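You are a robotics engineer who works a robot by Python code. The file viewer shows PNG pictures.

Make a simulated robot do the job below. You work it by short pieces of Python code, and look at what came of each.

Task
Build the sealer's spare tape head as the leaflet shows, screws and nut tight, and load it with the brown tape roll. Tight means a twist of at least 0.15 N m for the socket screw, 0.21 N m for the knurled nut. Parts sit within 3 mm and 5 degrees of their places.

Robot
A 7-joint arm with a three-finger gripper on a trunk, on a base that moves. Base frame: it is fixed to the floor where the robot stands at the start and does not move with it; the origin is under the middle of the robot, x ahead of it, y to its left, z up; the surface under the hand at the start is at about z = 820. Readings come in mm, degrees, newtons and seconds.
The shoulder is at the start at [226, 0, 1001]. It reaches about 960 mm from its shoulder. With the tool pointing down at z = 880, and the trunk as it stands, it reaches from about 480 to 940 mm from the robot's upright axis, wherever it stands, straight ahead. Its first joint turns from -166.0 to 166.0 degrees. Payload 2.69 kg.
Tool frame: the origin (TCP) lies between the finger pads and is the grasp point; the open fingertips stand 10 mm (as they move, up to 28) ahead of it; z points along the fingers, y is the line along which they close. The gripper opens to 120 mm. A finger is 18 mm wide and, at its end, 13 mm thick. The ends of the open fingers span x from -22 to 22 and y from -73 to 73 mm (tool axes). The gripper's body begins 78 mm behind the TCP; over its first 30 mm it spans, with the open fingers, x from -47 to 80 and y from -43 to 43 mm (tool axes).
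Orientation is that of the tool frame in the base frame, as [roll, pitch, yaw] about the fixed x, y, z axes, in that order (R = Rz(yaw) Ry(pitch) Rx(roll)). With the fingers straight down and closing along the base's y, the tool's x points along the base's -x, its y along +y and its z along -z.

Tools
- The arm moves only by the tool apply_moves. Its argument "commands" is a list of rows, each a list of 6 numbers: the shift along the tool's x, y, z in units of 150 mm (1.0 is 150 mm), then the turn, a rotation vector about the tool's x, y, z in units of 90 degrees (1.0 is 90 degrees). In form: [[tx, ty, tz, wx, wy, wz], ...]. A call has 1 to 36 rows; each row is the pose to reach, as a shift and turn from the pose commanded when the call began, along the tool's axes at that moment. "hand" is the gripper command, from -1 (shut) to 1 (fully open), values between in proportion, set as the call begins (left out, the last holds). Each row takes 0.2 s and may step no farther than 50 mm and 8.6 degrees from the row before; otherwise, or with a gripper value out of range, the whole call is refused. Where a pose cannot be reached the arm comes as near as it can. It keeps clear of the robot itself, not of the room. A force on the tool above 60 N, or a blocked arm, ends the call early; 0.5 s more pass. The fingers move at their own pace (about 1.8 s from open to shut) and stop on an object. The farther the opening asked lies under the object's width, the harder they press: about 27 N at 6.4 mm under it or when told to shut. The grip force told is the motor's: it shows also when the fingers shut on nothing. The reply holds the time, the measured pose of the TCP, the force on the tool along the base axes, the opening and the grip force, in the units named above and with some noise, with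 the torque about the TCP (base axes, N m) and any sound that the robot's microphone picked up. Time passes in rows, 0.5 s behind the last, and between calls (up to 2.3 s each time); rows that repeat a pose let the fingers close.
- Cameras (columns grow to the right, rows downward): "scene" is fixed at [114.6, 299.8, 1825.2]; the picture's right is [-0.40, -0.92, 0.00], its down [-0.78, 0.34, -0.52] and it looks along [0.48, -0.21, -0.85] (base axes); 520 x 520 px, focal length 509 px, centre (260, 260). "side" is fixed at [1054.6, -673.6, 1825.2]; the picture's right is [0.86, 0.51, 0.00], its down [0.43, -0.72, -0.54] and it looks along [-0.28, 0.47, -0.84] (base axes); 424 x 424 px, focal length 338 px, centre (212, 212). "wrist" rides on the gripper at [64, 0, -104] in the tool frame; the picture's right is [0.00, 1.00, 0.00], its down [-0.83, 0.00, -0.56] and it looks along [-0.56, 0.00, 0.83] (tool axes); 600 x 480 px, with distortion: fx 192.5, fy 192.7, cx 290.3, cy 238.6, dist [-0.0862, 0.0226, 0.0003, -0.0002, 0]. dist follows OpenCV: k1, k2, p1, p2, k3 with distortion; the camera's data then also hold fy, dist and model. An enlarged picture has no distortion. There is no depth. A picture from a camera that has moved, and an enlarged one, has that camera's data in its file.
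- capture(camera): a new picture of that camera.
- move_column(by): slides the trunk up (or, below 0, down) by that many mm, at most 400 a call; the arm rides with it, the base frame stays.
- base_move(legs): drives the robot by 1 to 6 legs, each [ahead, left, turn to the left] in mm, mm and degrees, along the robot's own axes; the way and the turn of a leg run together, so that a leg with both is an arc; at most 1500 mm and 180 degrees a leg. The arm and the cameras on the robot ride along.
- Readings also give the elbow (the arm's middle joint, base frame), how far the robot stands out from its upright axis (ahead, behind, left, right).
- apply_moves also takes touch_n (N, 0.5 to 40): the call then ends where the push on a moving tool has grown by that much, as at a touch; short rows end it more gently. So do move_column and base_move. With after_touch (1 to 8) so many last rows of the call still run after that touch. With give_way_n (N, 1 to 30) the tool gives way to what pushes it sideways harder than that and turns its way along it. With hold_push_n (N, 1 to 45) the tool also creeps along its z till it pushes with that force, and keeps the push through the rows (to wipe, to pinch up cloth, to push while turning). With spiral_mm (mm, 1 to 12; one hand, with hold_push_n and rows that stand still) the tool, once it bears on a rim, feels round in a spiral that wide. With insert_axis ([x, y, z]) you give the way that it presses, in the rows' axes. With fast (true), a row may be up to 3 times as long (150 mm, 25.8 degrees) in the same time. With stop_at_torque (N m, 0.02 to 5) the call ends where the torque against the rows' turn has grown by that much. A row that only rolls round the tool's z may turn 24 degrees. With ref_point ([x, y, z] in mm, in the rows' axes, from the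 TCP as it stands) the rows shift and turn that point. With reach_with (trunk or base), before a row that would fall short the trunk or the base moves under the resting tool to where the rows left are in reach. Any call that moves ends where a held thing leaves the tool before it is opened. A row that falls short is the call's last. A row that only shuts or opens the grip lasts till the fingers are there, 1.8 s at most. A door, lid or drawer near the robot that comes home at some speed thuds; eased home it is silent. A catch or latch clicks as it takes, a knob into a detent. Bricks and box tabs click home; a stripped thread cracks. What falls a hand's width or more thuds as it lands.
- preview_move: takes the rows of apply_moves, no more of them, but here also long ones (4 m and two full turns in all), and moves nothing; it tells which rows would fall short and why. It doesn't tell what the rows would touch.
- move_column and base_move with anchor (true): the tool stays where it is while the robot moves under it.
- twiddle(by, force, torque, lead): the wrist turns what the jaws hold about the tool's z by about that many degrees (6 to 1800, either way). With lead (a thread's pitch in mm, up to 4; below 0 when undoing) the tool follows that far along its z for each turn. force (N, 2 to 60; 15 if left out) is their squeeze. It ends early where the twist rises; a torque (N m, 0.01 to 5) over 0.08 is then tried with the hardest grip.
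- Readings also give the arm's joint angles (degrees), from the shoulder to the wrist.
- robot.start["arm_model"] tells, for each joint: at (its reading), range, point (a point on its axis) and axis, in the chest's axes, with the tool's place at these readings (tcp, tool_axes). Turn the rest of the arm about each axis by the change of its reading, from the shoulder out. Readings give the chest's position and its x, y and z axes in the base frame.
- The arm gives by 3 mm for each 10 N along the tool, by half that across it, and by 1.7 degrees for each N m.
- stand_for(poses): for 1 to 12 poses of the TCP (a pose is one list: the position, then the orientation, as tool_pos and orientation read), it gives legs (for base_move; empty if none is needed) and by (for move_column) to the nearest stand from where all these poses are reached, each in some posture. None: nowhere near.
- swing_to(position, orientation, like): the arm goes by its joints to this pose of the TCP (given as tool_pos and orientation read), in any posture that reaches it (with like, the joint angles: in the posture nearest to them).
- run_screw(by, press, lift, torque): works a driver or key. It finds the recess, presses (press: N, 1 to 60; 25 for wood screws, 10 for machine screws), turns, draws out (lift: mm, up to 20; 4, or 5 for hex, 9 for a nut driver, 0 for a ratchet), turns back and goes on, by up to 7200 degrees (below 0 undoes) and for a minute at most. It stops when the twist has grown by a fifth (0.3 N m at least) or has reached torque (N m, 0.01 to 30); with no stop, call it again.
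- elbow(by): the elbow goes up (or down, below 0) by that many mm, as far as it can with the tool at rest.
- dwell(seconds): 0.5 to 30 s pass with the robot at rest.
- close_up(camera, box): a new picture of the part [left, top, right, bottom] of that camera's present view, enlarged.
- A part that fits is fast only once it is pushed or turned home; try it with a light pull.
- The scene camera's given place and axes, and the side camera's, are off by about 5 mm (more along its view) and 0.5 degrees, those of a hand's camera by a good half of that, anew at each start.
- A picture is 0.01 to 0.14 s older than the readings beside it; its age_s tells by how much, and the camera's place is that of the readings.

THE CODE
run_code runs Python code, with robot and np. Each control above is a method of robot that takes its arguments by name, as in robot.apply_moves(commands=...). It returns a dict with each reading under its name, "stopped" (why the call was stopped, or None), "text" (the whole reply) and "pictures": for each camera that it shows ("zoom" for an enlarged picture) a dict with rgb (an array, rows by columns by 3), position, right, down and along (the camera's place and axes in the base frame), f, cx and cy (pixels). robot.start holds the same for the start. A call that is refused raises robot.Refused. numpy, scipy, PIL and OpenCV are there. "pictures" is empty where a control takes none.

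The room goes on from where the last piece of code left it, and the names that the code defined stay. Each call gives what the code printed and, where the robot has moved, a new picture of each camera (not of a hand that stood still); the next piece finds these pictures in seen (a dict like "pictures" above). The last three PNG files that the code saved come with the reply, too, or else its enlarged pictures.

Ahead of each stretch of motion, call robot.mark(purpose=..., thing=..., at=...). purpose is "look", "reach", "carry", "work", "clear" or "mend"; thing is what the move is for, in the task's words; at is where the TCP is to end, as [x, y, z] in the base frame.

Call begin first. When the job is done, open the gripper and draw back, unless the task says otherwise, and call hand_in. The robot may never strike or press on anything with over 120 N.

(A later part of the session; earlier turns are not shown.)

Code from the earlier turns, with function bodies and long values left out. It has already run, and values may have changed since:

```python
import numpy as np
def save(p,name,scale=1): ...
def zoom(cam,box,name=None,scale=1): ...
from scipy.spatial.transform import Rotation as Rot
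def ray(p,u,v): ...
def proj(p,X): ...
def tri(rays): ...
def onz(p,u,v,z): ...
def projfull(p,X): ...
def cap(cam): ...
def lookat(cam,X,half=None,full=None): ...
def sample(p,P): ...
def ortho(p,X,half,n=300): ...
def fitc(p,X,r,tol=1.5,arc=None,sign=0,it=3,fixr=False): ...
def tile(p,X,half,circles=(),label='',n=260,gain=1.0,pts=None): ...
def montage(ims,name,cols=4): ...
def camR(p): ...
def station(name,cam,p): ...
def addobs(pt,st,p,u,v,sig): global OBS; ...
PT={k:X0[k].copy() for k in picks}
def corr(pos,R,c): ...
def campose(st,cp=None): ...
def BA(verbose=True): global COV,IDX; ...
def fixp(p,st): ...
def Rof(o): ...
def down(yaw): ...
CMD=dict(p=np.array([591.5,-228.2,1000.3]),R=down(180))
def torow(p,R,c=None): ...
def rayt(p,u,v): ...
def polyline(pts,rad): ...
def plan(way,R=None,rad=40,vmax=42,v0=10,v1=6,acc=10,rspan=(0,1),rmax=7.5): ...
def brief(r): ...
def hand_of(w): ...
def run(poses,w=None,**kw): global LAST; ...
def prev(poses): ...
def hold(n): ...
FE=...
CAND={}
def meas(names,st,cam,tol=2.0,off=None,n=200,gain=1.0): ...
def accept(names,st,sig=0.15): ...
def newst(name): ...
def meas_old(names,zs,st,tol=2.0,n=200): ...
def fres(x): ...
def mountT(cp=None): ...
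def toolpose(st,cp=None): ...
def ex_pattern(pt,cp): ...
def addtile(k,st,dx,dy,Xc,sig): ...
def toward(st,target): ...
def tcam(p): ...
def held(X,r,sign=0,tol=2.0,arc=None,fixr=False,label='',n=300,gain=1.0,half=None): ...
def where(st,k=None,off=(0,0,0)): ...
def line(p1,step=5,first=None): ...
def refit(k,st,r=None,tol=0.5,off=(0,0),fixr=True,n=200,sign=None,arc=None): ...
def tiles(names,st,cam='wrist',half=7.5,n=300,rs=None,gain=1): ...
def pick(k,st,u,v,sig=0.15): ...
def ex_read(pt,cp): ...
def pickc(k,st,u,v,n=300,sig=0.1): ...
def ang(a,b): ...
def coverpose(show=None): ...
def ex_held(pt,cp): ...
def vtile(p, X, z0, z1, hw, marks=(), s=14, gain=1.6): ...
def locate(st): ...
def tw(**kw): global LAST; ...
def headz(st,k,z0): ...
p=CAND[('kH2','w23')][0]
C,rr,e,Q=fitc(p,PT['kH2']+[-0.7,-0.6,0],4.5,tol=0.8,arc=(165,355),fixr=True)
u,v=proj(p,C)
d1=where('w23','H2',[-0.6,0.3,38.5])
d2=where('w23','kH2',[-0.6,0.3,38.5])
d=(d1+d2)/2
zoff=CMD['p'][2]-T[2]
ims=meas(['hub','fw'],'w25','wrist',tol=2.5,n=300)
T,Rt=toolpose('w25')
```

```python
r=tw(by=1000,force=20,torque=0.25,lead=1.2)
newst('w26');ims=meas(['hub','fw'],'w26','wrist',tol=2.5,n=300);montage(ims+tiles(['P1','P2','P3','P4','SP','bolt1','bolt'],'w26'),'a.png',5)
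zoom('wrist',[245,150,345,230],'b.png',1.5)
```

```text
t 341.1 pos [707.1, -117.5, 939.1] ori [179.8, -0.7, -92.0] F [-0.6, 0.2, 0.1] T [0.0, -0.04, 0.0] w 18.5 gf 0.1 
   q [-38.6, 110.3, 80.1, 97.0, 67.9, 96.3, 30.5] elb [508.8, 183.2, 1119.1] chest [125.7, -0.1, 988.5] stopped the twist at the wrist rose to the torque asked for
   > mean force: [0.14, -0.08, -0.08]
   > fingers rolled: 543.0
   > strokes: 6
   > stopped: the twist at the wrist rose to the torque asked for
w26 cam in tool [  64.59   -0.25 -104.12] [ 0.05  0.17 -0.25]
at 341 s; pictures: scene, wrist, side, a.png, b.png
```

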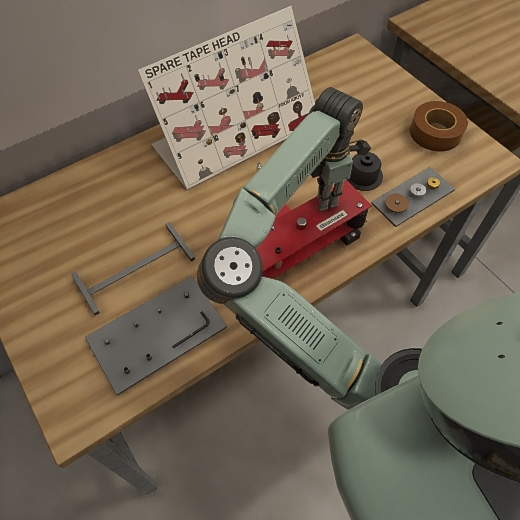

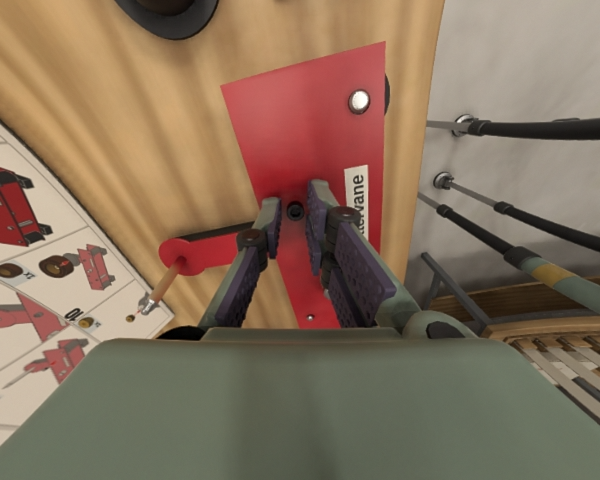

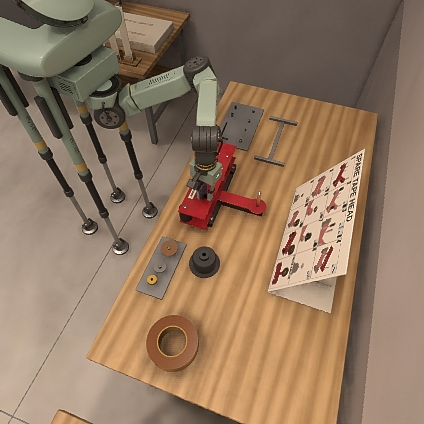

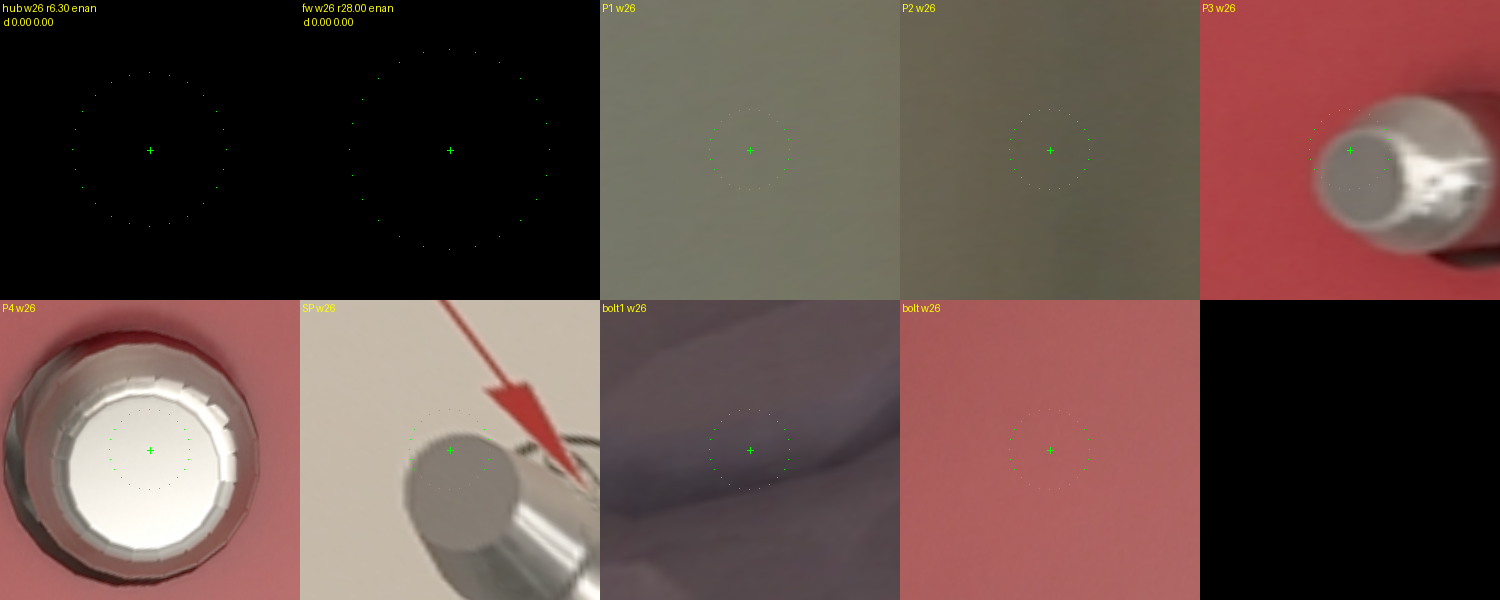

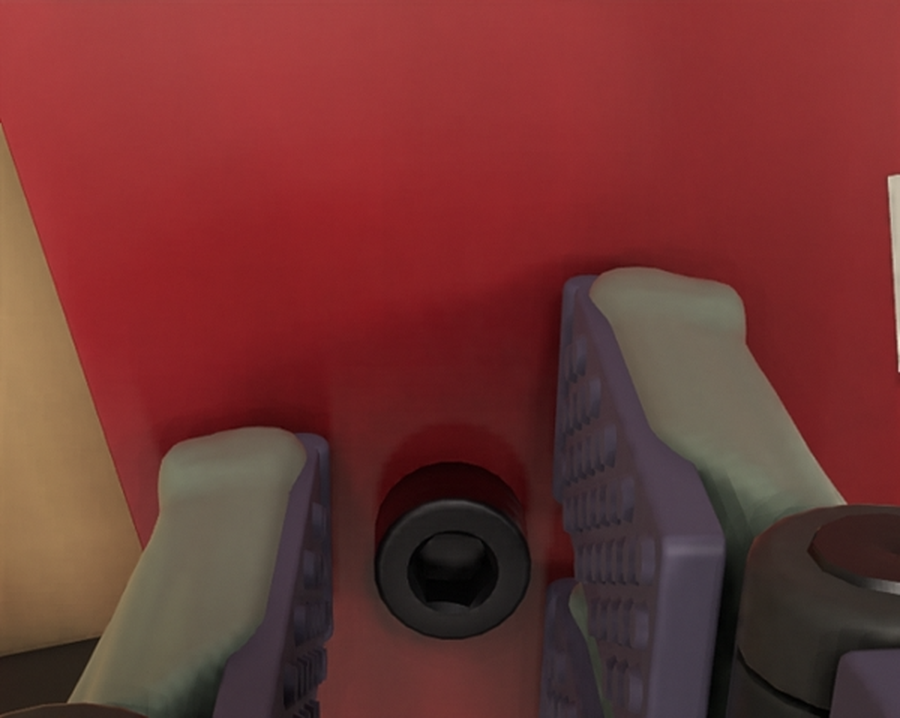

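```python
pick('P3','w26',1361,178);pick('P4','w26',144,471);pick('SP','w26',462,492,0.2)
locate('w26');T,Rt=toolpose('w26');print(T,Rot.from_matrix(Rt).as_euler('xyz',degrees=True))
im=headz('w26','H2',917.0)
CMD['p']=T.copy();CMD['R']=Rt.copy()
for k in ['fw','sw','nut','hub','SP']:print(k,PT[k])
ims=[]
p=fixp(CAND[('fw','w25')][0],'w25');ims.append(vtile(p,PT['fw'],805,862,32,[(PT['fw'][2],28),(PT['fw'][2]-3,28)],s=9,gain=1.2))
p=fixp(CAND[('sw','w4')][0],'w4');ims.append(vtile(p,PT['sw'],805,862,32,[(PT['sw'][2],19),(PT['sw'][2]-4,19)],s=9,gain=1))
p=fixp(CAND[('nut','w4')][0],'w4');ims.append(vtile(p,PT['nut'],805,862,32,[(PT['nut'][2],14.5),(PT['nut'][2]-10,15)],s=9,gain=1))
montage(ims,'a.png',3)
p=fixp(lookat('wrist',[857,-22,890],60,fixp(cap('wrist'),'w26')),'w26');i1=vtile(p,PT['SP'],825,945,40,[(849,30),(920,6)],s=8,gain=1.2)
p=fixp(lookat('scene',PT['hub']-[0,0,30]),'scene');i2=vtile(p,PT['hub'],770,910,55,[(PT['hub'][2],15),(872,37),(824,47)],s=7,gain=2.5)
i1.save('b.png');i2.save('c.png')
```

```text
w26 corr [-1.05  0.09 -0.5  -0.   -0.07  0.01] res [-0.68  0.33 -0.07 -0.53  0.23  0.3 ]
[ 707.33 -118.18  940.03] [179.86  -0.65 -92.01]
head: nearest the axis [ 706.75 -117.3   917.  ] by size [ 706.74 -117.05  916.48] r 6.373422800230805 e 0.040442488576626356
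fw [ 681.63 -310.09  840.91]
sw [ 694.44 -378.96  841.91]
nut [ 697.52 -426.08  842.88]
hub [ 803.63 -290.83  885.04]
SP [857.05 -23.09 933.69]
at 341 s; pictures: a.png, b.png, c.png
```

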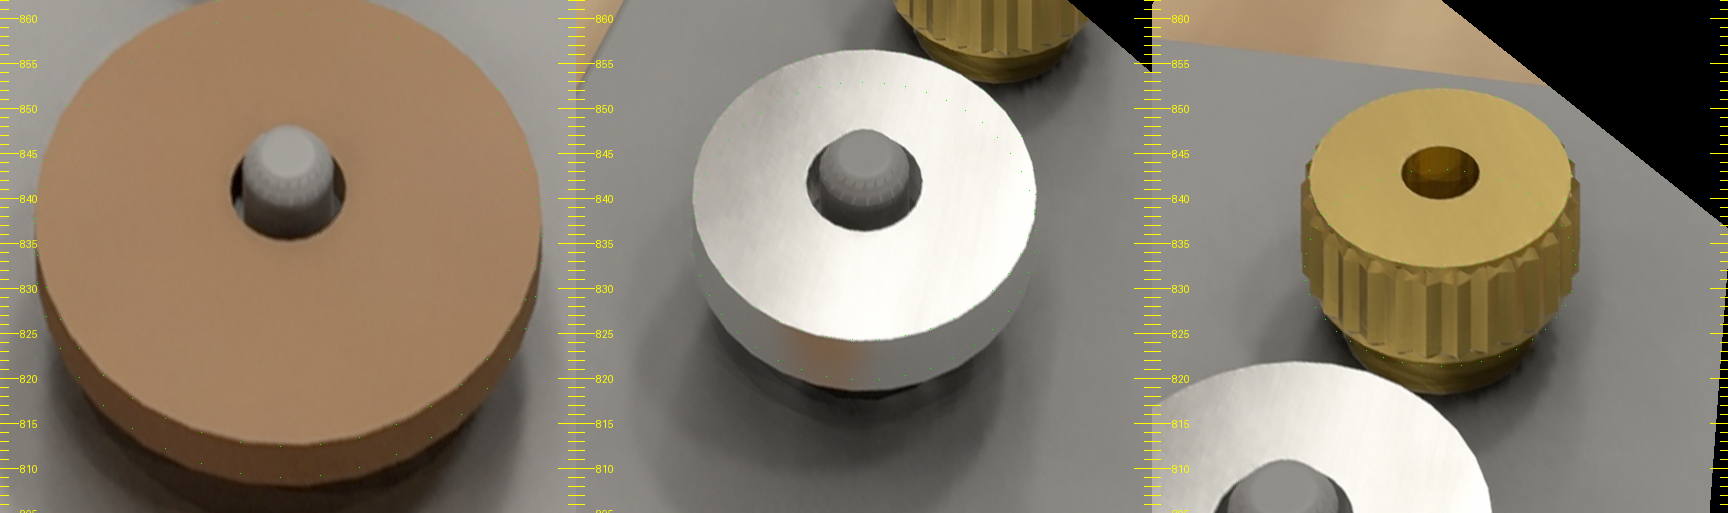

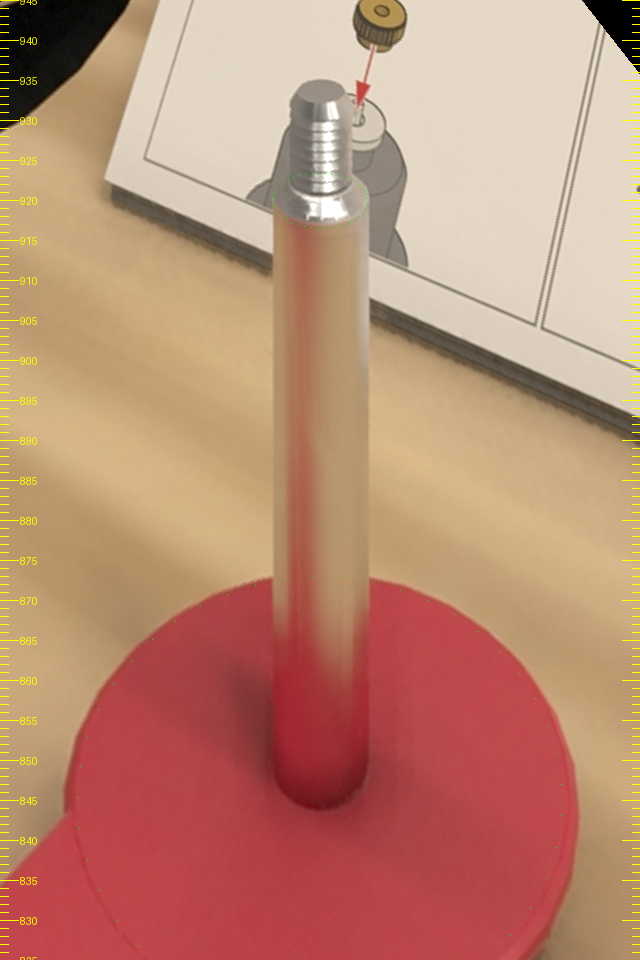

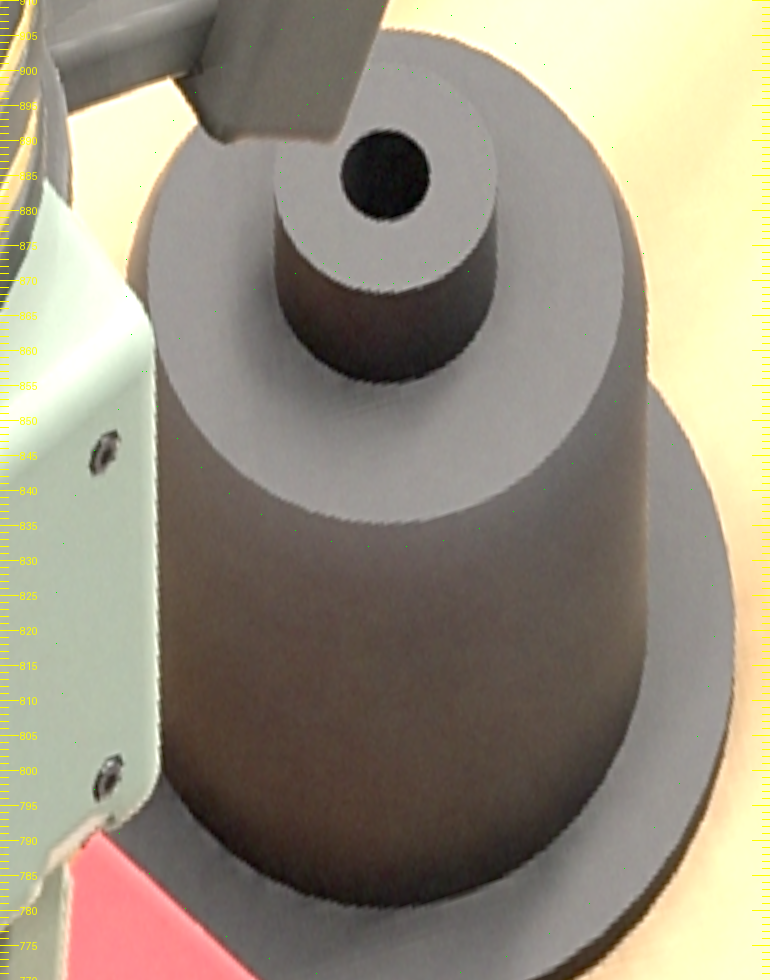

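```python
c=CMD['p'].copy();P=PT['fw']
ps=plan([[c[0],c[1],968],[P[0],P[1],965],[P[0],P[1],886]],down(255),rad=[24,50],rspan=(0.1,0.8),v0=12)
prev(ps)
robot.mark(purpose='reach',thing='friction washer',at=[P[0],P[1],862])
r=run(ps,w=72)
newst('w27')
montage(meas(['fw','sw','nut','hub'],'w27','wrist',tol=3,n=300)+tiles(['SP','bolt','bolt3'],'w27'),'a.png',4)
```

```text
10 rows; every row is in reach
t 343.4 pos [682.6, -309.2, 885.1] ori [-180.0, 0.2, -104.8] F [0.4, -0.1, 0.4] T [0.03, 0.01, -0.01] w 72.1 gf 0.0 
   q [-11.5, 107.6, 88.7, 88.2, 72.5, 92.0, 27.7] elb [569.3, 34.3, 1097.6] chest [125.7, -0.2, 988.5] stopped None
   > joints allow a turn about the tool's z of: [140.0, -200.0]
   meas-cmd [ 0.97  0.89 -0.9 ] rot [ 0.19 -0.05  0.2 ]
w27 cam in tool [  64.72    0.49 -103.43] [ 0.02  0.11 -0.11]
at 343 s; pictures: scene, wrist, side, a.png
```

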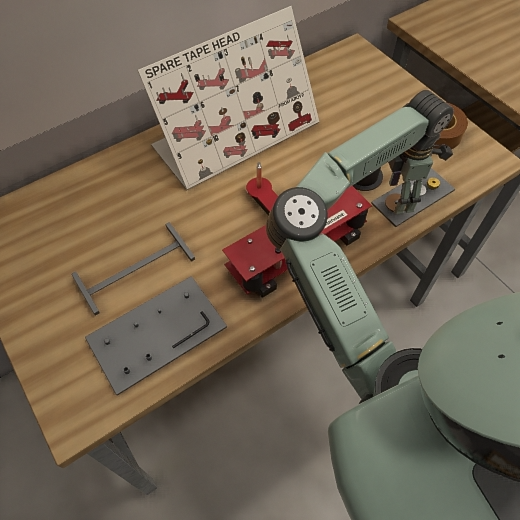

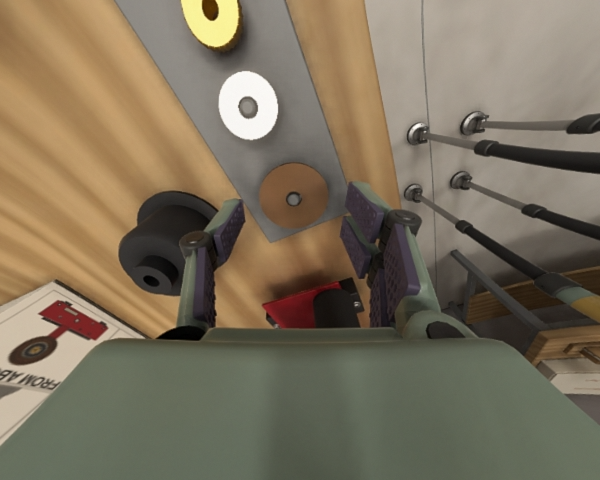

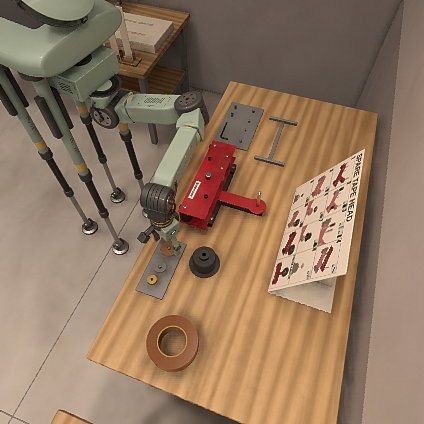

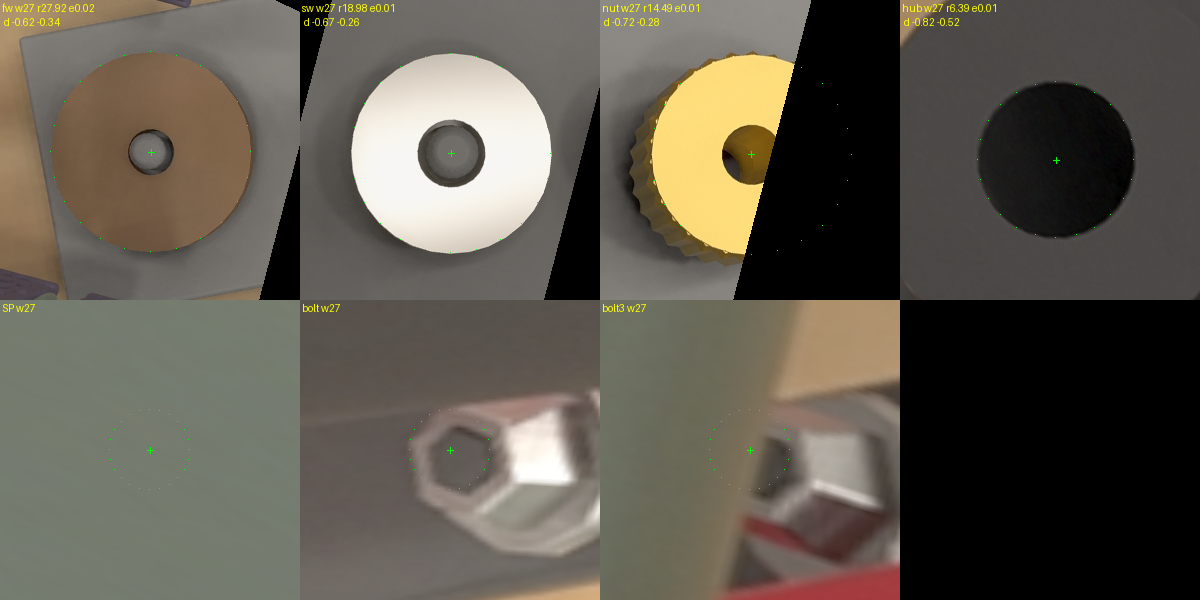

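```python
accept(['fw','sw','hub'],'w27',0.1);accept(['nut'],'w27',0.15);pick('bolt','w27',459,459,0.3)
locate('w27');d=where('w27','fw')
off=CMD['R']@np.array([0,0.2,0])
g=toward('w27',[PT['fw'][0]-off[0],PT['fw'][1]-off[1],861.3]);print(g-CMD['p'])
r=run(plan([[g[0],g[1],g[2]+12],g],rad=10))
r=run(hold(1),w=40)
a=held([0,0.3,20.5],27.95,0,label='rim',tol=2);b=held([0,0.3,20.5],6.5,0,label='bore',tol=1.5)
zoom('wrist',[215,150,375,278],'b.png',1.6);montage([a[2],b[2]],'a.png',2)
```

```text
w27 corr [-0.49  0.4   0.14 -0.01  0.   -0.05] res [-0.03  0.04 -0.04 -0.18 -0.11  0.03  0.08  0.26  0.06  0.1 ]
tool [ 681.53 -309.06  885.02] -cmd [-0.1   1.03 -0.98] rot [ 0.27 -0.08  0.13]
fw [ 681.63 -310.09  840.91] minus held point [  0.1   -1.03 -44.11]
[  0.29  -1.08 -23.72]
t 344.4 pos [682.0, -310.4, 861.6] ori [-180.0, 0.2, -104.8] F [0.7, 0.2, -0.7] T [0.0, -0.03, 0.02] w 72.1 gf 0.1 
   q [-11.4, 105.9, 90.4, 89.3, 74.2, 90.0, 27.1] elb [574.8, 34.7, 1088.6] chest [125.7, -0.1, 988.5] stopped None
   > joints allow a turn about the tool's z of: [140.0, -200.0]
   meas-cmd [ 0.07  0.77 -0.68] rot [ 0.19 -0.05  0.2 ]
t 345.4 pos [682.0, -310.4, 861.6] ori [-180.0, 0.2, -104.8] F [-0.3, 0.8, -0.5] T [-0.02, -0.03, 0.03] w 55.0 gf 27.2 
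   q [-11.4, 105.9, 90.4, 89.3, 74.2, 90.0, 27.1] elb [574.8, 34.7, 1088.6] chest [125.7, -0.1, 988.5] stopped None
   > mean force: [0.3, 0.29, -0.22]
   > joints allow a turn about the tool's z of: [140.0, -200.0]
   meas-cmd [ 0.07  0.77 -0.68] rot [ 0.19 -0.05  0.2 ]
rim centre on plane [-0.62 -0.05 20.5 ] r 28.088 e 0.037 -> with r 27.95 : [-0.31 -0.07 19.9 ]
bore centre on plane [-0.57 -0.04 20.5 ] r 6.436 e 0.043 -> with r 6.5 : [-1.19 -0.   21.72]
at 345 s; pictures: scene, wrist, side, b.png, a.png
```

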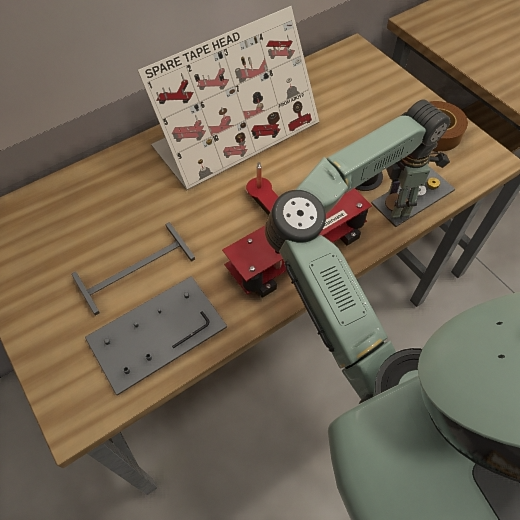

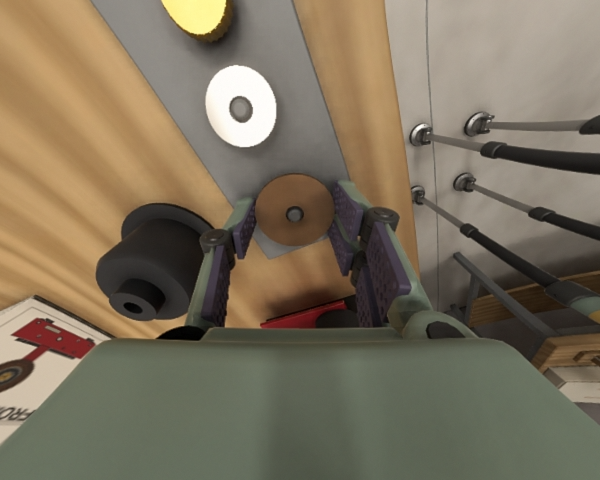

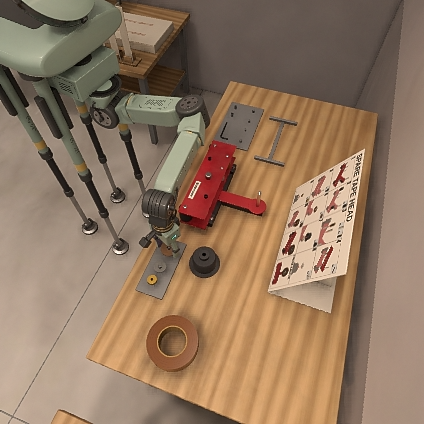

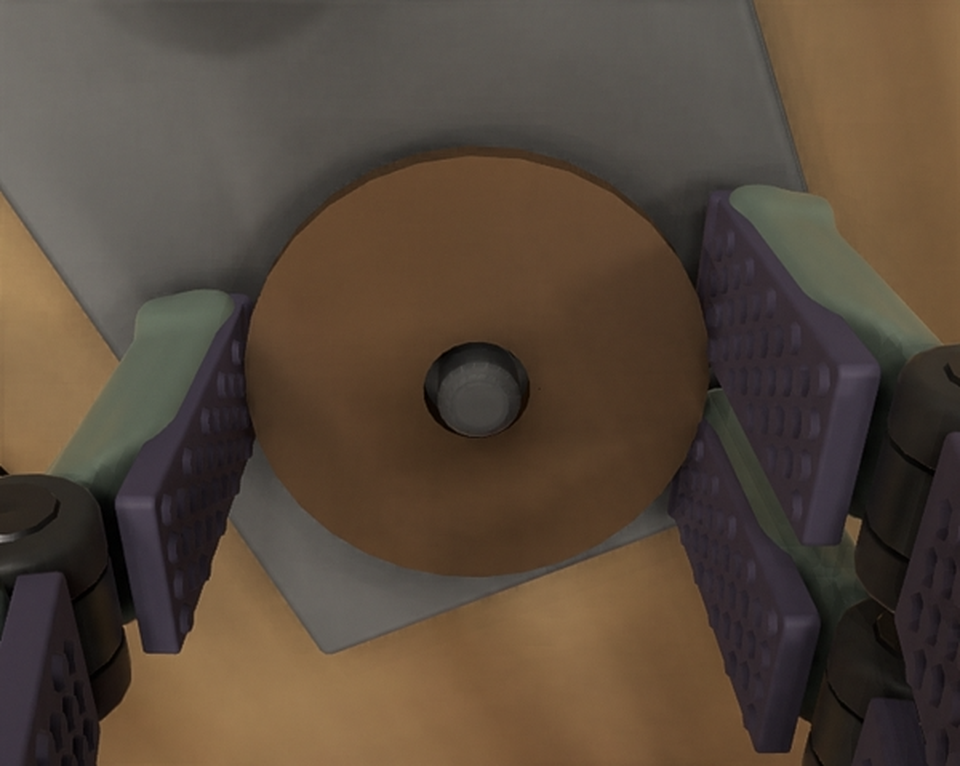

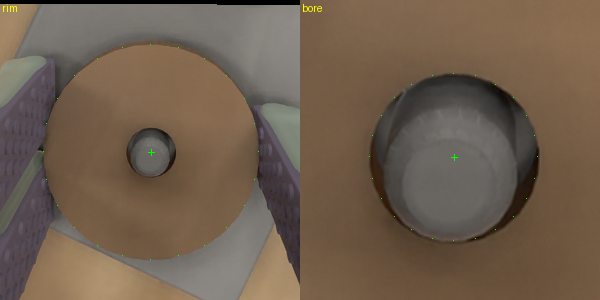

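```python
c=CMD['p'].copy();P=PT['SP'];off=CMD['R']@np.array([-0.3,-0.07,0])
ps=plan([[c[0],c[1],980],[P[0],P[1],982],[P[0]-off[0],P[1]-off[1]-0.5,963]],rad=[62,18],v0=7)
prev(ps)
robot.mark(purpose='carry',thing='friction washer',at=[P[0],P[1],877])
r=run(ps)
newst('w28')
a=held([-0.3,0,19.9],27.95,0,label='rim',tol=2)
montage(meas(['hub'],'w28','wrist',tol=3,n=300)+tiles(['SP','P1','P2','P3','P4','bolt3'],'w28'),'a.png',4)
zoom('wrist',[235,140,355,236],'b.png',1.6)
```

```text
15 rows; every row is in reach
t 348.8 pos [856.7, -20.8, 961.6] ori [-180.0, 0.3, -104.8] F [-0.4, -0.2, -0.3] T [0.0, -0.01, 0.01] w 55.0 gf 27.2 
   q [-28.3, 108.5, 85.7, 57.6, 76.6, 103.5, 73.4] elb [540.3, 128.0, 1109.1] chest [125.7, -0.1, 988.5] stopped None
   > joints allow a turn about the tool's z of: [100.0, -250.0]
   meas-cmd [-0.2   3.06 -1.4 ] rot [ 0.29 -0.08  0.2 ]
w28 cam in tool [  65.51   -1.73 -103.64] [ 0.09  0.02 -0.12]
rim centre on plane [-0.03 -0.1  19.9 ] r 28.142 e 0.125 -> with r 27.95 : [ 0.39 -0.12 19.07]
at 349 s; pictures: scene, wrist, side, a.png, b.png
```

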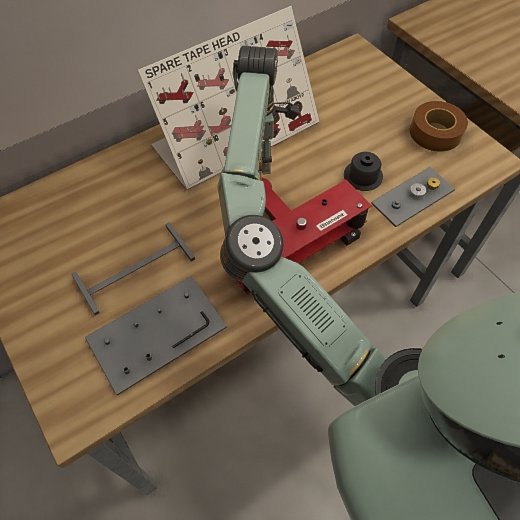

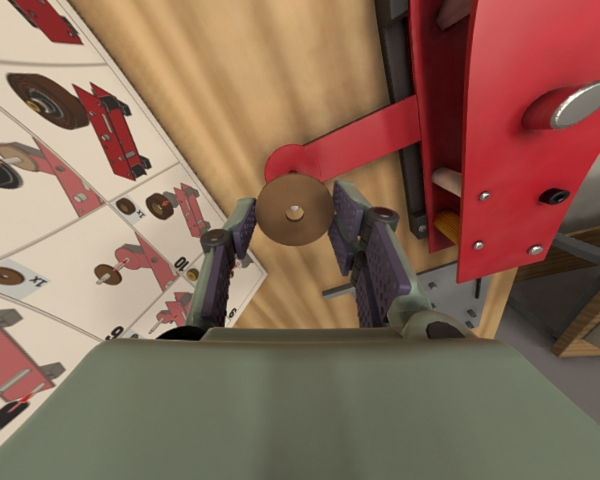

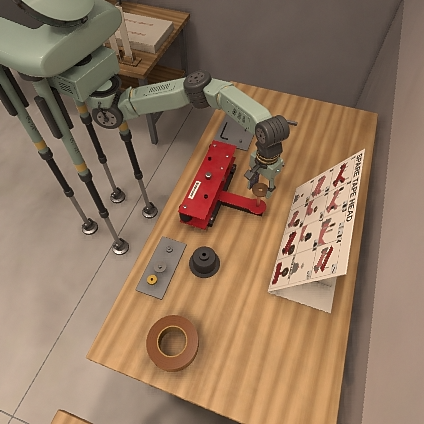

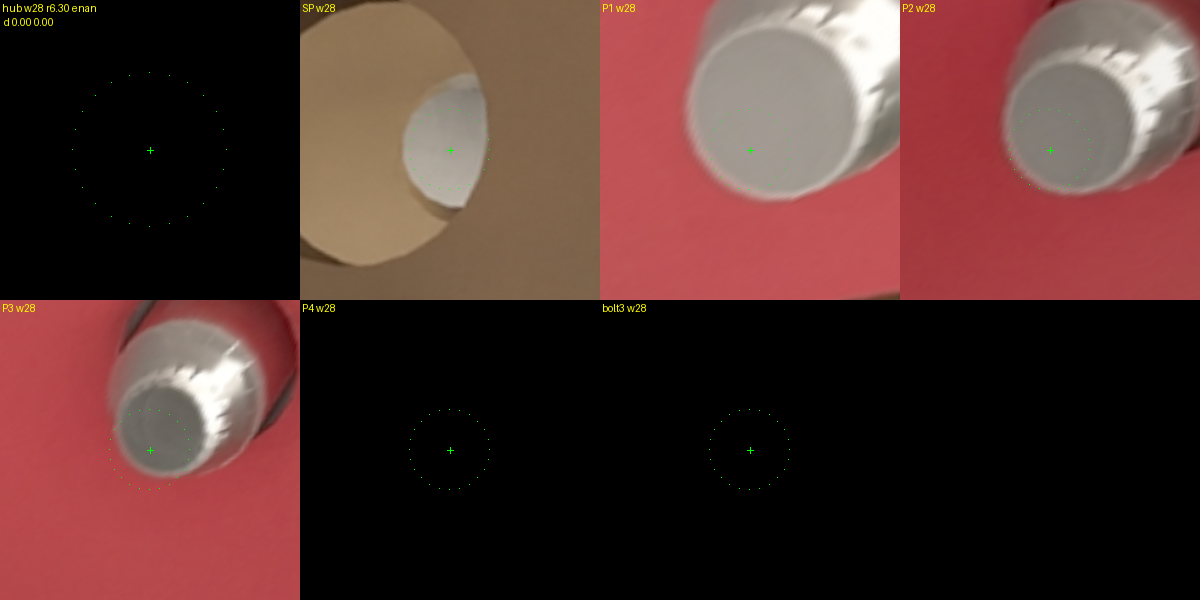

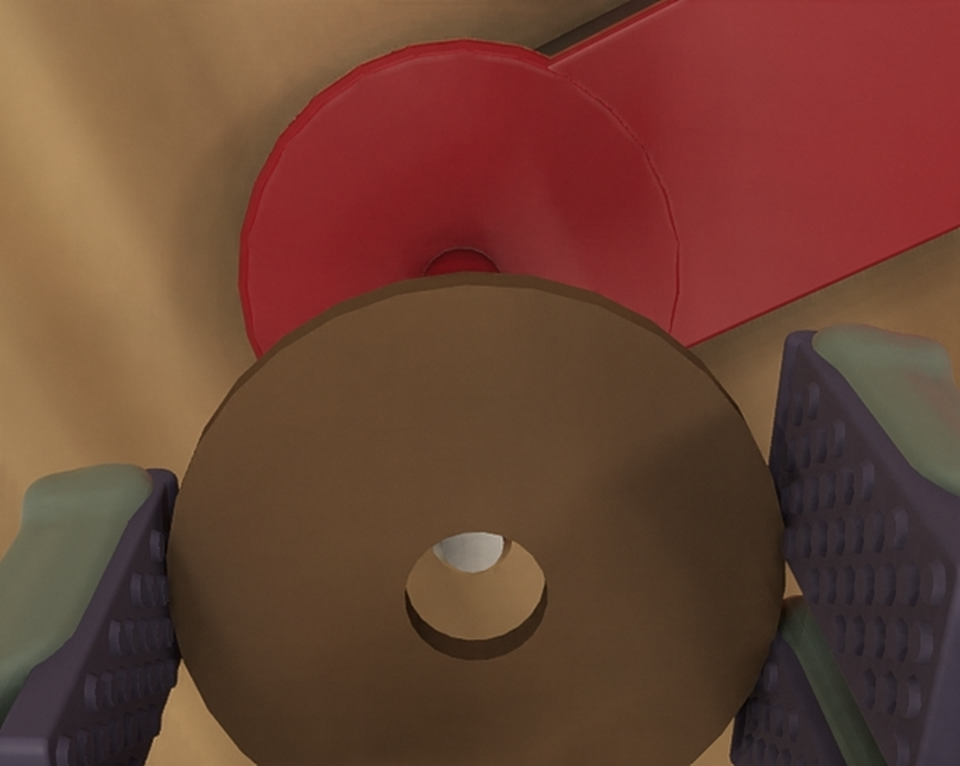

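```python
pick('P1','w28',773,113,0.2);pick('P2','w28',1069,127,0.2);pick('P3','w28',160,430,0.2);pick('SP','w28',464,147,0.15)
locate('w28')
b=held([-0.3,0,19.9],6.4,0,label='bore',tol=0.8,arc=(-80,80),fixr=True)
a=held([-0.3,0,19.9],27.95,0,label='rim',tol=1,arc=(80,280),fixr=True)
d=where('w28','SP',[-0.3,-0.07,23.9])
p=fixp(lookat('wrist',[857,-23,849],35,fixp(cap('wrist'),'w28')),'w28')
X=np.array([PT['SP'][0],PT['SP'][1],849.]);C,rr,e,Q=fitc(p,X,6,tol=1,arc=(210,300),fixr=True);print('foot',C,e)
montage([a[2],b[2],tile(p,X,36,[(C,6),(C,30)],n=300)],'a.png',3)
```

```text
w28 corr [ 0.05  0.51 -0.18 -0.03  0.12 -0.04] res [ 0.35  0.26 -0.43  0.13  0.12 -0.49 -0.08  0.25]
bore centre on plane [-0.25 -0.07 19.9 ] r 6.4 e 0.038 -> with r 6.4 : [-0.25 -0.07 19.9 ]
rim centre on plane [-0.28 -0.08 19.9 ] r 27.95 e 0.038 -> with r 27.95 : [-0.28 -0.08 19.9 ]
tool [856.96 -22.02 962.  ] -cmd [ 0.06  1.84 -1.  ] rot [ 0.32 -0.07  0.14]
SP [857.05 -23.09 933.69] minus held point [-0.08 -1.47 -4.41]
foot [857.03 -22.55 849.  ] 0.0010563962351568534
at 349 s; pictures: a.png
```

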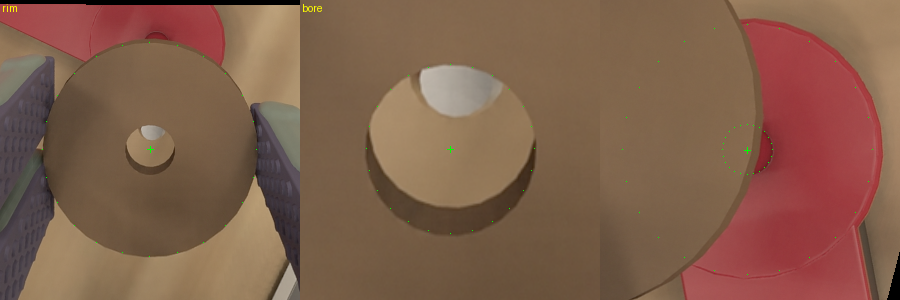

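```python
def resync(rv):
    CMD['R']=Rot.from_rotvec(np.radians(rv)).as_matrix()@CMD['R']
def lineR(p1,R,step,first):
    return [(p,R) for p,_ in line(p1,step,first)]
resync([0.28,-0.07,0.15])
c=CMD['p']+[-0.08,-1.2,0]
r=run(lineR([c[0],c[1],877.3],down(255),5,[c[0],c[1],961]),touch_n=6)
a=held([-0.3,0,19.9],27.95,0,label='rim',tol=1,arc=(80,280),fixr=True)
zoom('wrist',[215,150,375,310],'b.png',1.6)
```

```text
t 352.1 pos [857.1, -23.0, 905.6] ori [179.9, -0.1, -104.8] F [-0.4, 3.6, -0.3] T [0.04, -0.02, -0.04] w 55.0 gf 27.0 
   q [-30.4, 104.3, 87.3, 63.2, 78.2, 98.8, 70.9] elb [544.4, 146.0, 1082.2] chest [125.8, -0.0, 988.5] stopped stopped in row 14: the force on the tool changed by as much as was asked; the commanded pose now lies on the row's line, as far along as the tool got
   > joints allow a turn about the tool's z of: [100.0, -250.0]
   > stopped in row 14: the force on the tool changed by as much as was asked; the commanded pose now lies on the row's line, as far along as the tool got
   meas-cmd [0. 0. 0.] rot [-0.07  0.12  0.2 ]
rim centre on plane [-0.34 -0.07 19.9 ] r 27.95 e 0.037 -> with r 27.95 : [-0.34 -0.07 19.9 ]
at 352 s; pictures: scene, wrist, side, b.png
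```

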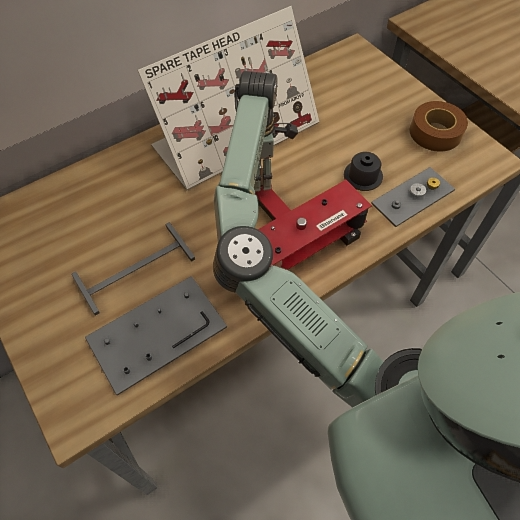

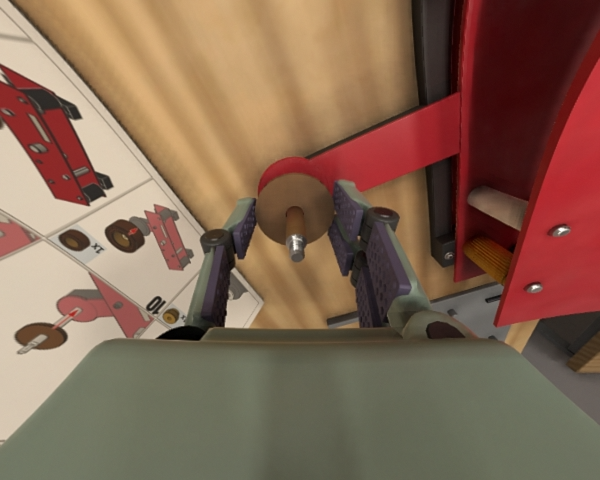

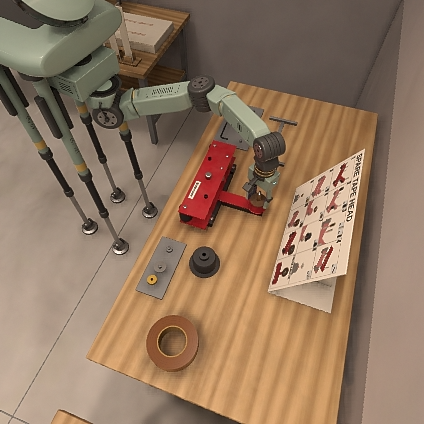

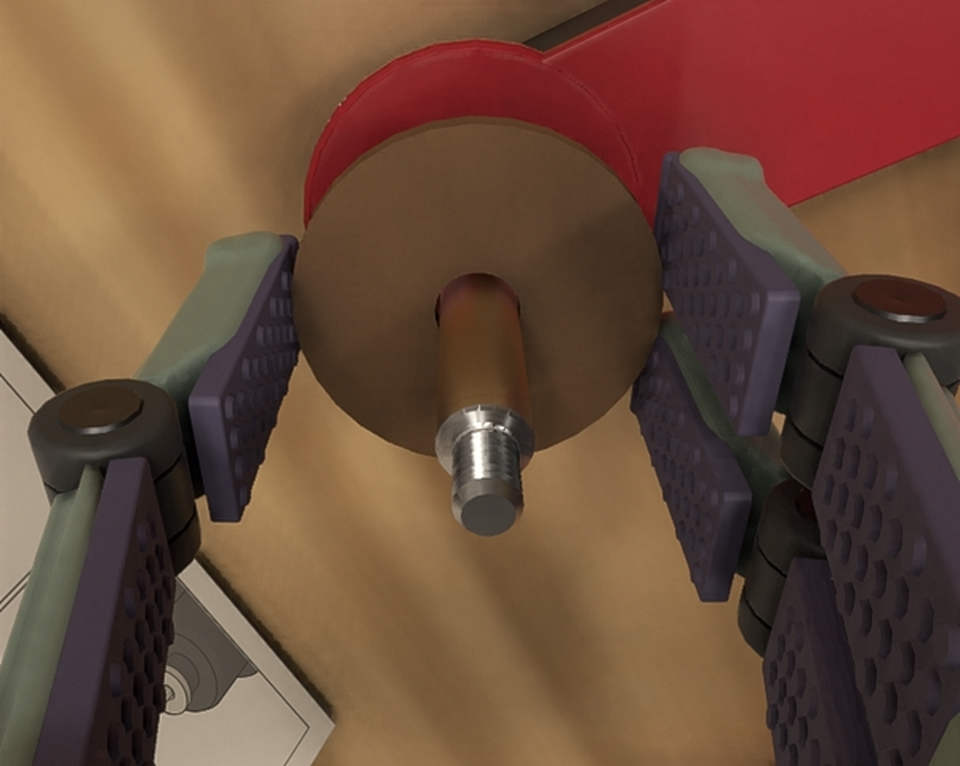

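```python
CMD['p']=np.array([c[0],c[1],906.0])
c=CMD['p']+[0,0.8,0]
r=run(line([c[0],c[1],877.0],5,[c[0],c[1],904]),touch_n=10)
newst('w29')
montage(tiles(['SP','P2','P3'],'w29'),'a.png',3)
zoom('wrist',[215,150,375,310],'b.png',1.6)
```

```text
t 353.9 pos [857.3, -23.8, 878.4] ori [180.0, -0.2, -104.8] F [1.3, 2.1, 1.6] T [0.06, -0.04, 0.01] w 55.0 gf 27.1 
   q [-31.3, 102.2, 88.4, 65.4, 79.3, 96.5, 69.9] elb [544.9, 152.9, 1064.5] chest [125.7, -0.0, 988.5] stopped None
   > joints allow a turn about the tool's z of: [100.0, -250.0]
   meas-cmd [0.48 0.46 1.4 ] rot [-0.19  0.05  0.2 ]
w29 cam in tool [  64.48   -0.81 -103.58] [ 0.08  0.15 -0.14]
at 354 s; pictures: scene, wrist, side, a.png, b.png
```

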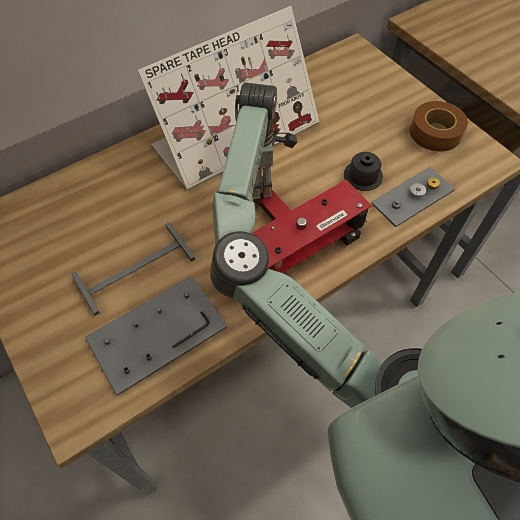

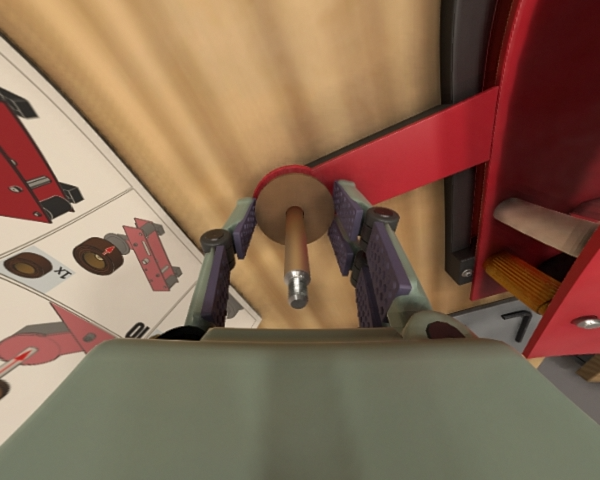

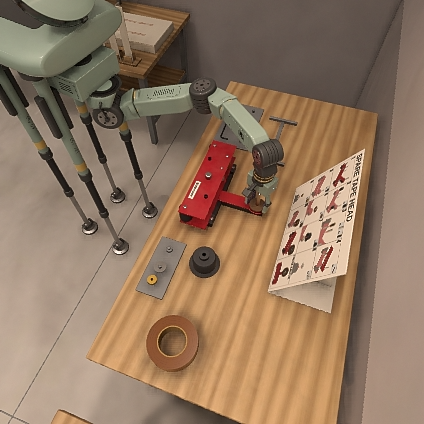

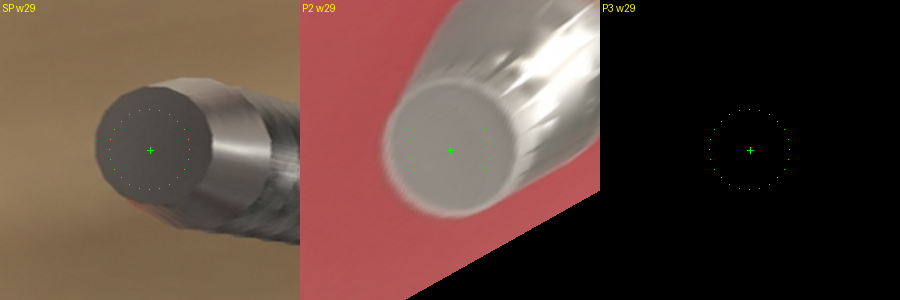

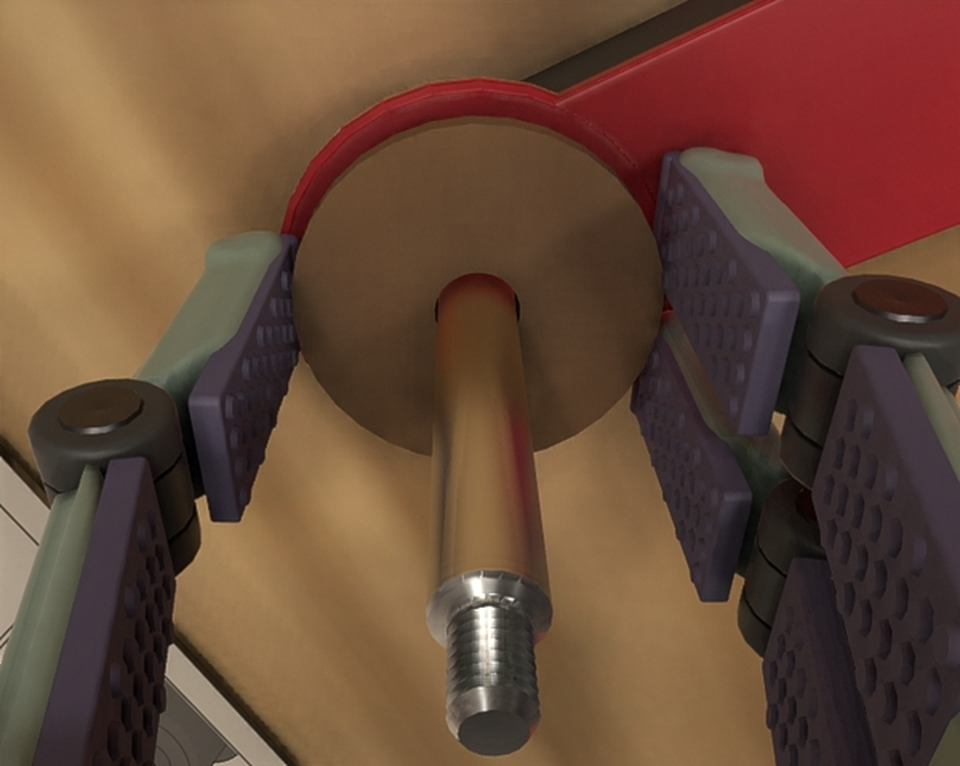

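```python
pick('SP','w29',154,146,0.08);pick('P2','w29',450,148,0.25);locate('w29');where('w29','SP',[-0.3,-0.07,23.9])
resync([-0.12,0.08,0.15])
c=CMD['p'].copy();P=PT['hub']
robot.mark(purpose='clear',thing='friction washer',at=[c[0],c[1],975])
r=run(hold(1),w=68)
ps=plan([[c[0],c[1],985],[P[0],P[1],980],[P[0],P[1],915]],down(255),rad=[28,45])
prev(ps)
robot.mark(purpose='reach',thing='hub',at=[P[0],P[1],872])
r=run(ps,w=94)
newst('w30')
FE['hub']=(6.37,1)
montage(meas(['hub','sw','nut'],'w30','wrist',tol=3,n=300)+tiles(['SP','bolt','bolt3','P4'],'w30'),'a.png',4)
save(lookat('side',[857,-23,860]),'b.png',2)
```

```text
w29 corr [ 0.21  0.12  0.06  0.   -0.   -0.04] res [ 0.14 -0.02 -0.04  0.08]
tool [856.68 -23.95 878.29] -cmd [-0.14  0.31  1.29] rot [-0.17  0.07  0.16]
SP [857.05 -23.09 933.69] minus held point [ 0.25  0.66 79.3 ]
t 354.5 pos [857.0, -25.1, 877.0] ori [180.0, -0.2, -104.9] F [0.1, -0.1, 0.0] T [-0.01, 0.0, 0.04] w 68.9 gf 0.1 
   q [-31.3, 102.2, 88.4, 65.6, 79.3, 96.4, 69.8] elb [544.9, 152.9, 1064.5] chest [125.7, -0.1, 988.5] stopped None
   > mean force: [0.59, 0.98, 0.53]
   > joints allow a turn about the tool's z of: [100.0, -250.0]
   meas-cmd [ 0.18 -0.84  0.  ] rot [-0.07 -0.03 -0.05]
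14 rows; every row is in reach
t 357.7 pos [803.2, -290.1, 915.6] ori [179.9, -0.1, -105.2] F [0.0, -0.1, 0.0] T [0.01, 0.03, 0.01] w 93.5 gf 0.0 
   q [-2.9, 105.8, 89.4, 57.2, 76.9, 99.0, 49.8] elb [574.2, -17.8, 1086.0] chest [125.7, -0.1, 988.5] stopped None
   > joints allow a turn about the tool's z of: [120.0, -230.0]
   meas-cmd [-0.43  0.73  0.6 ] rot [-0.07  0.12 -0.2 ]
w30 cam in tool [  65.4    -0.44 -104.59] [ 0.08  0.16 -0.22]
at 358 s; pictures: scene, wrist, side, a.png, b.png
```

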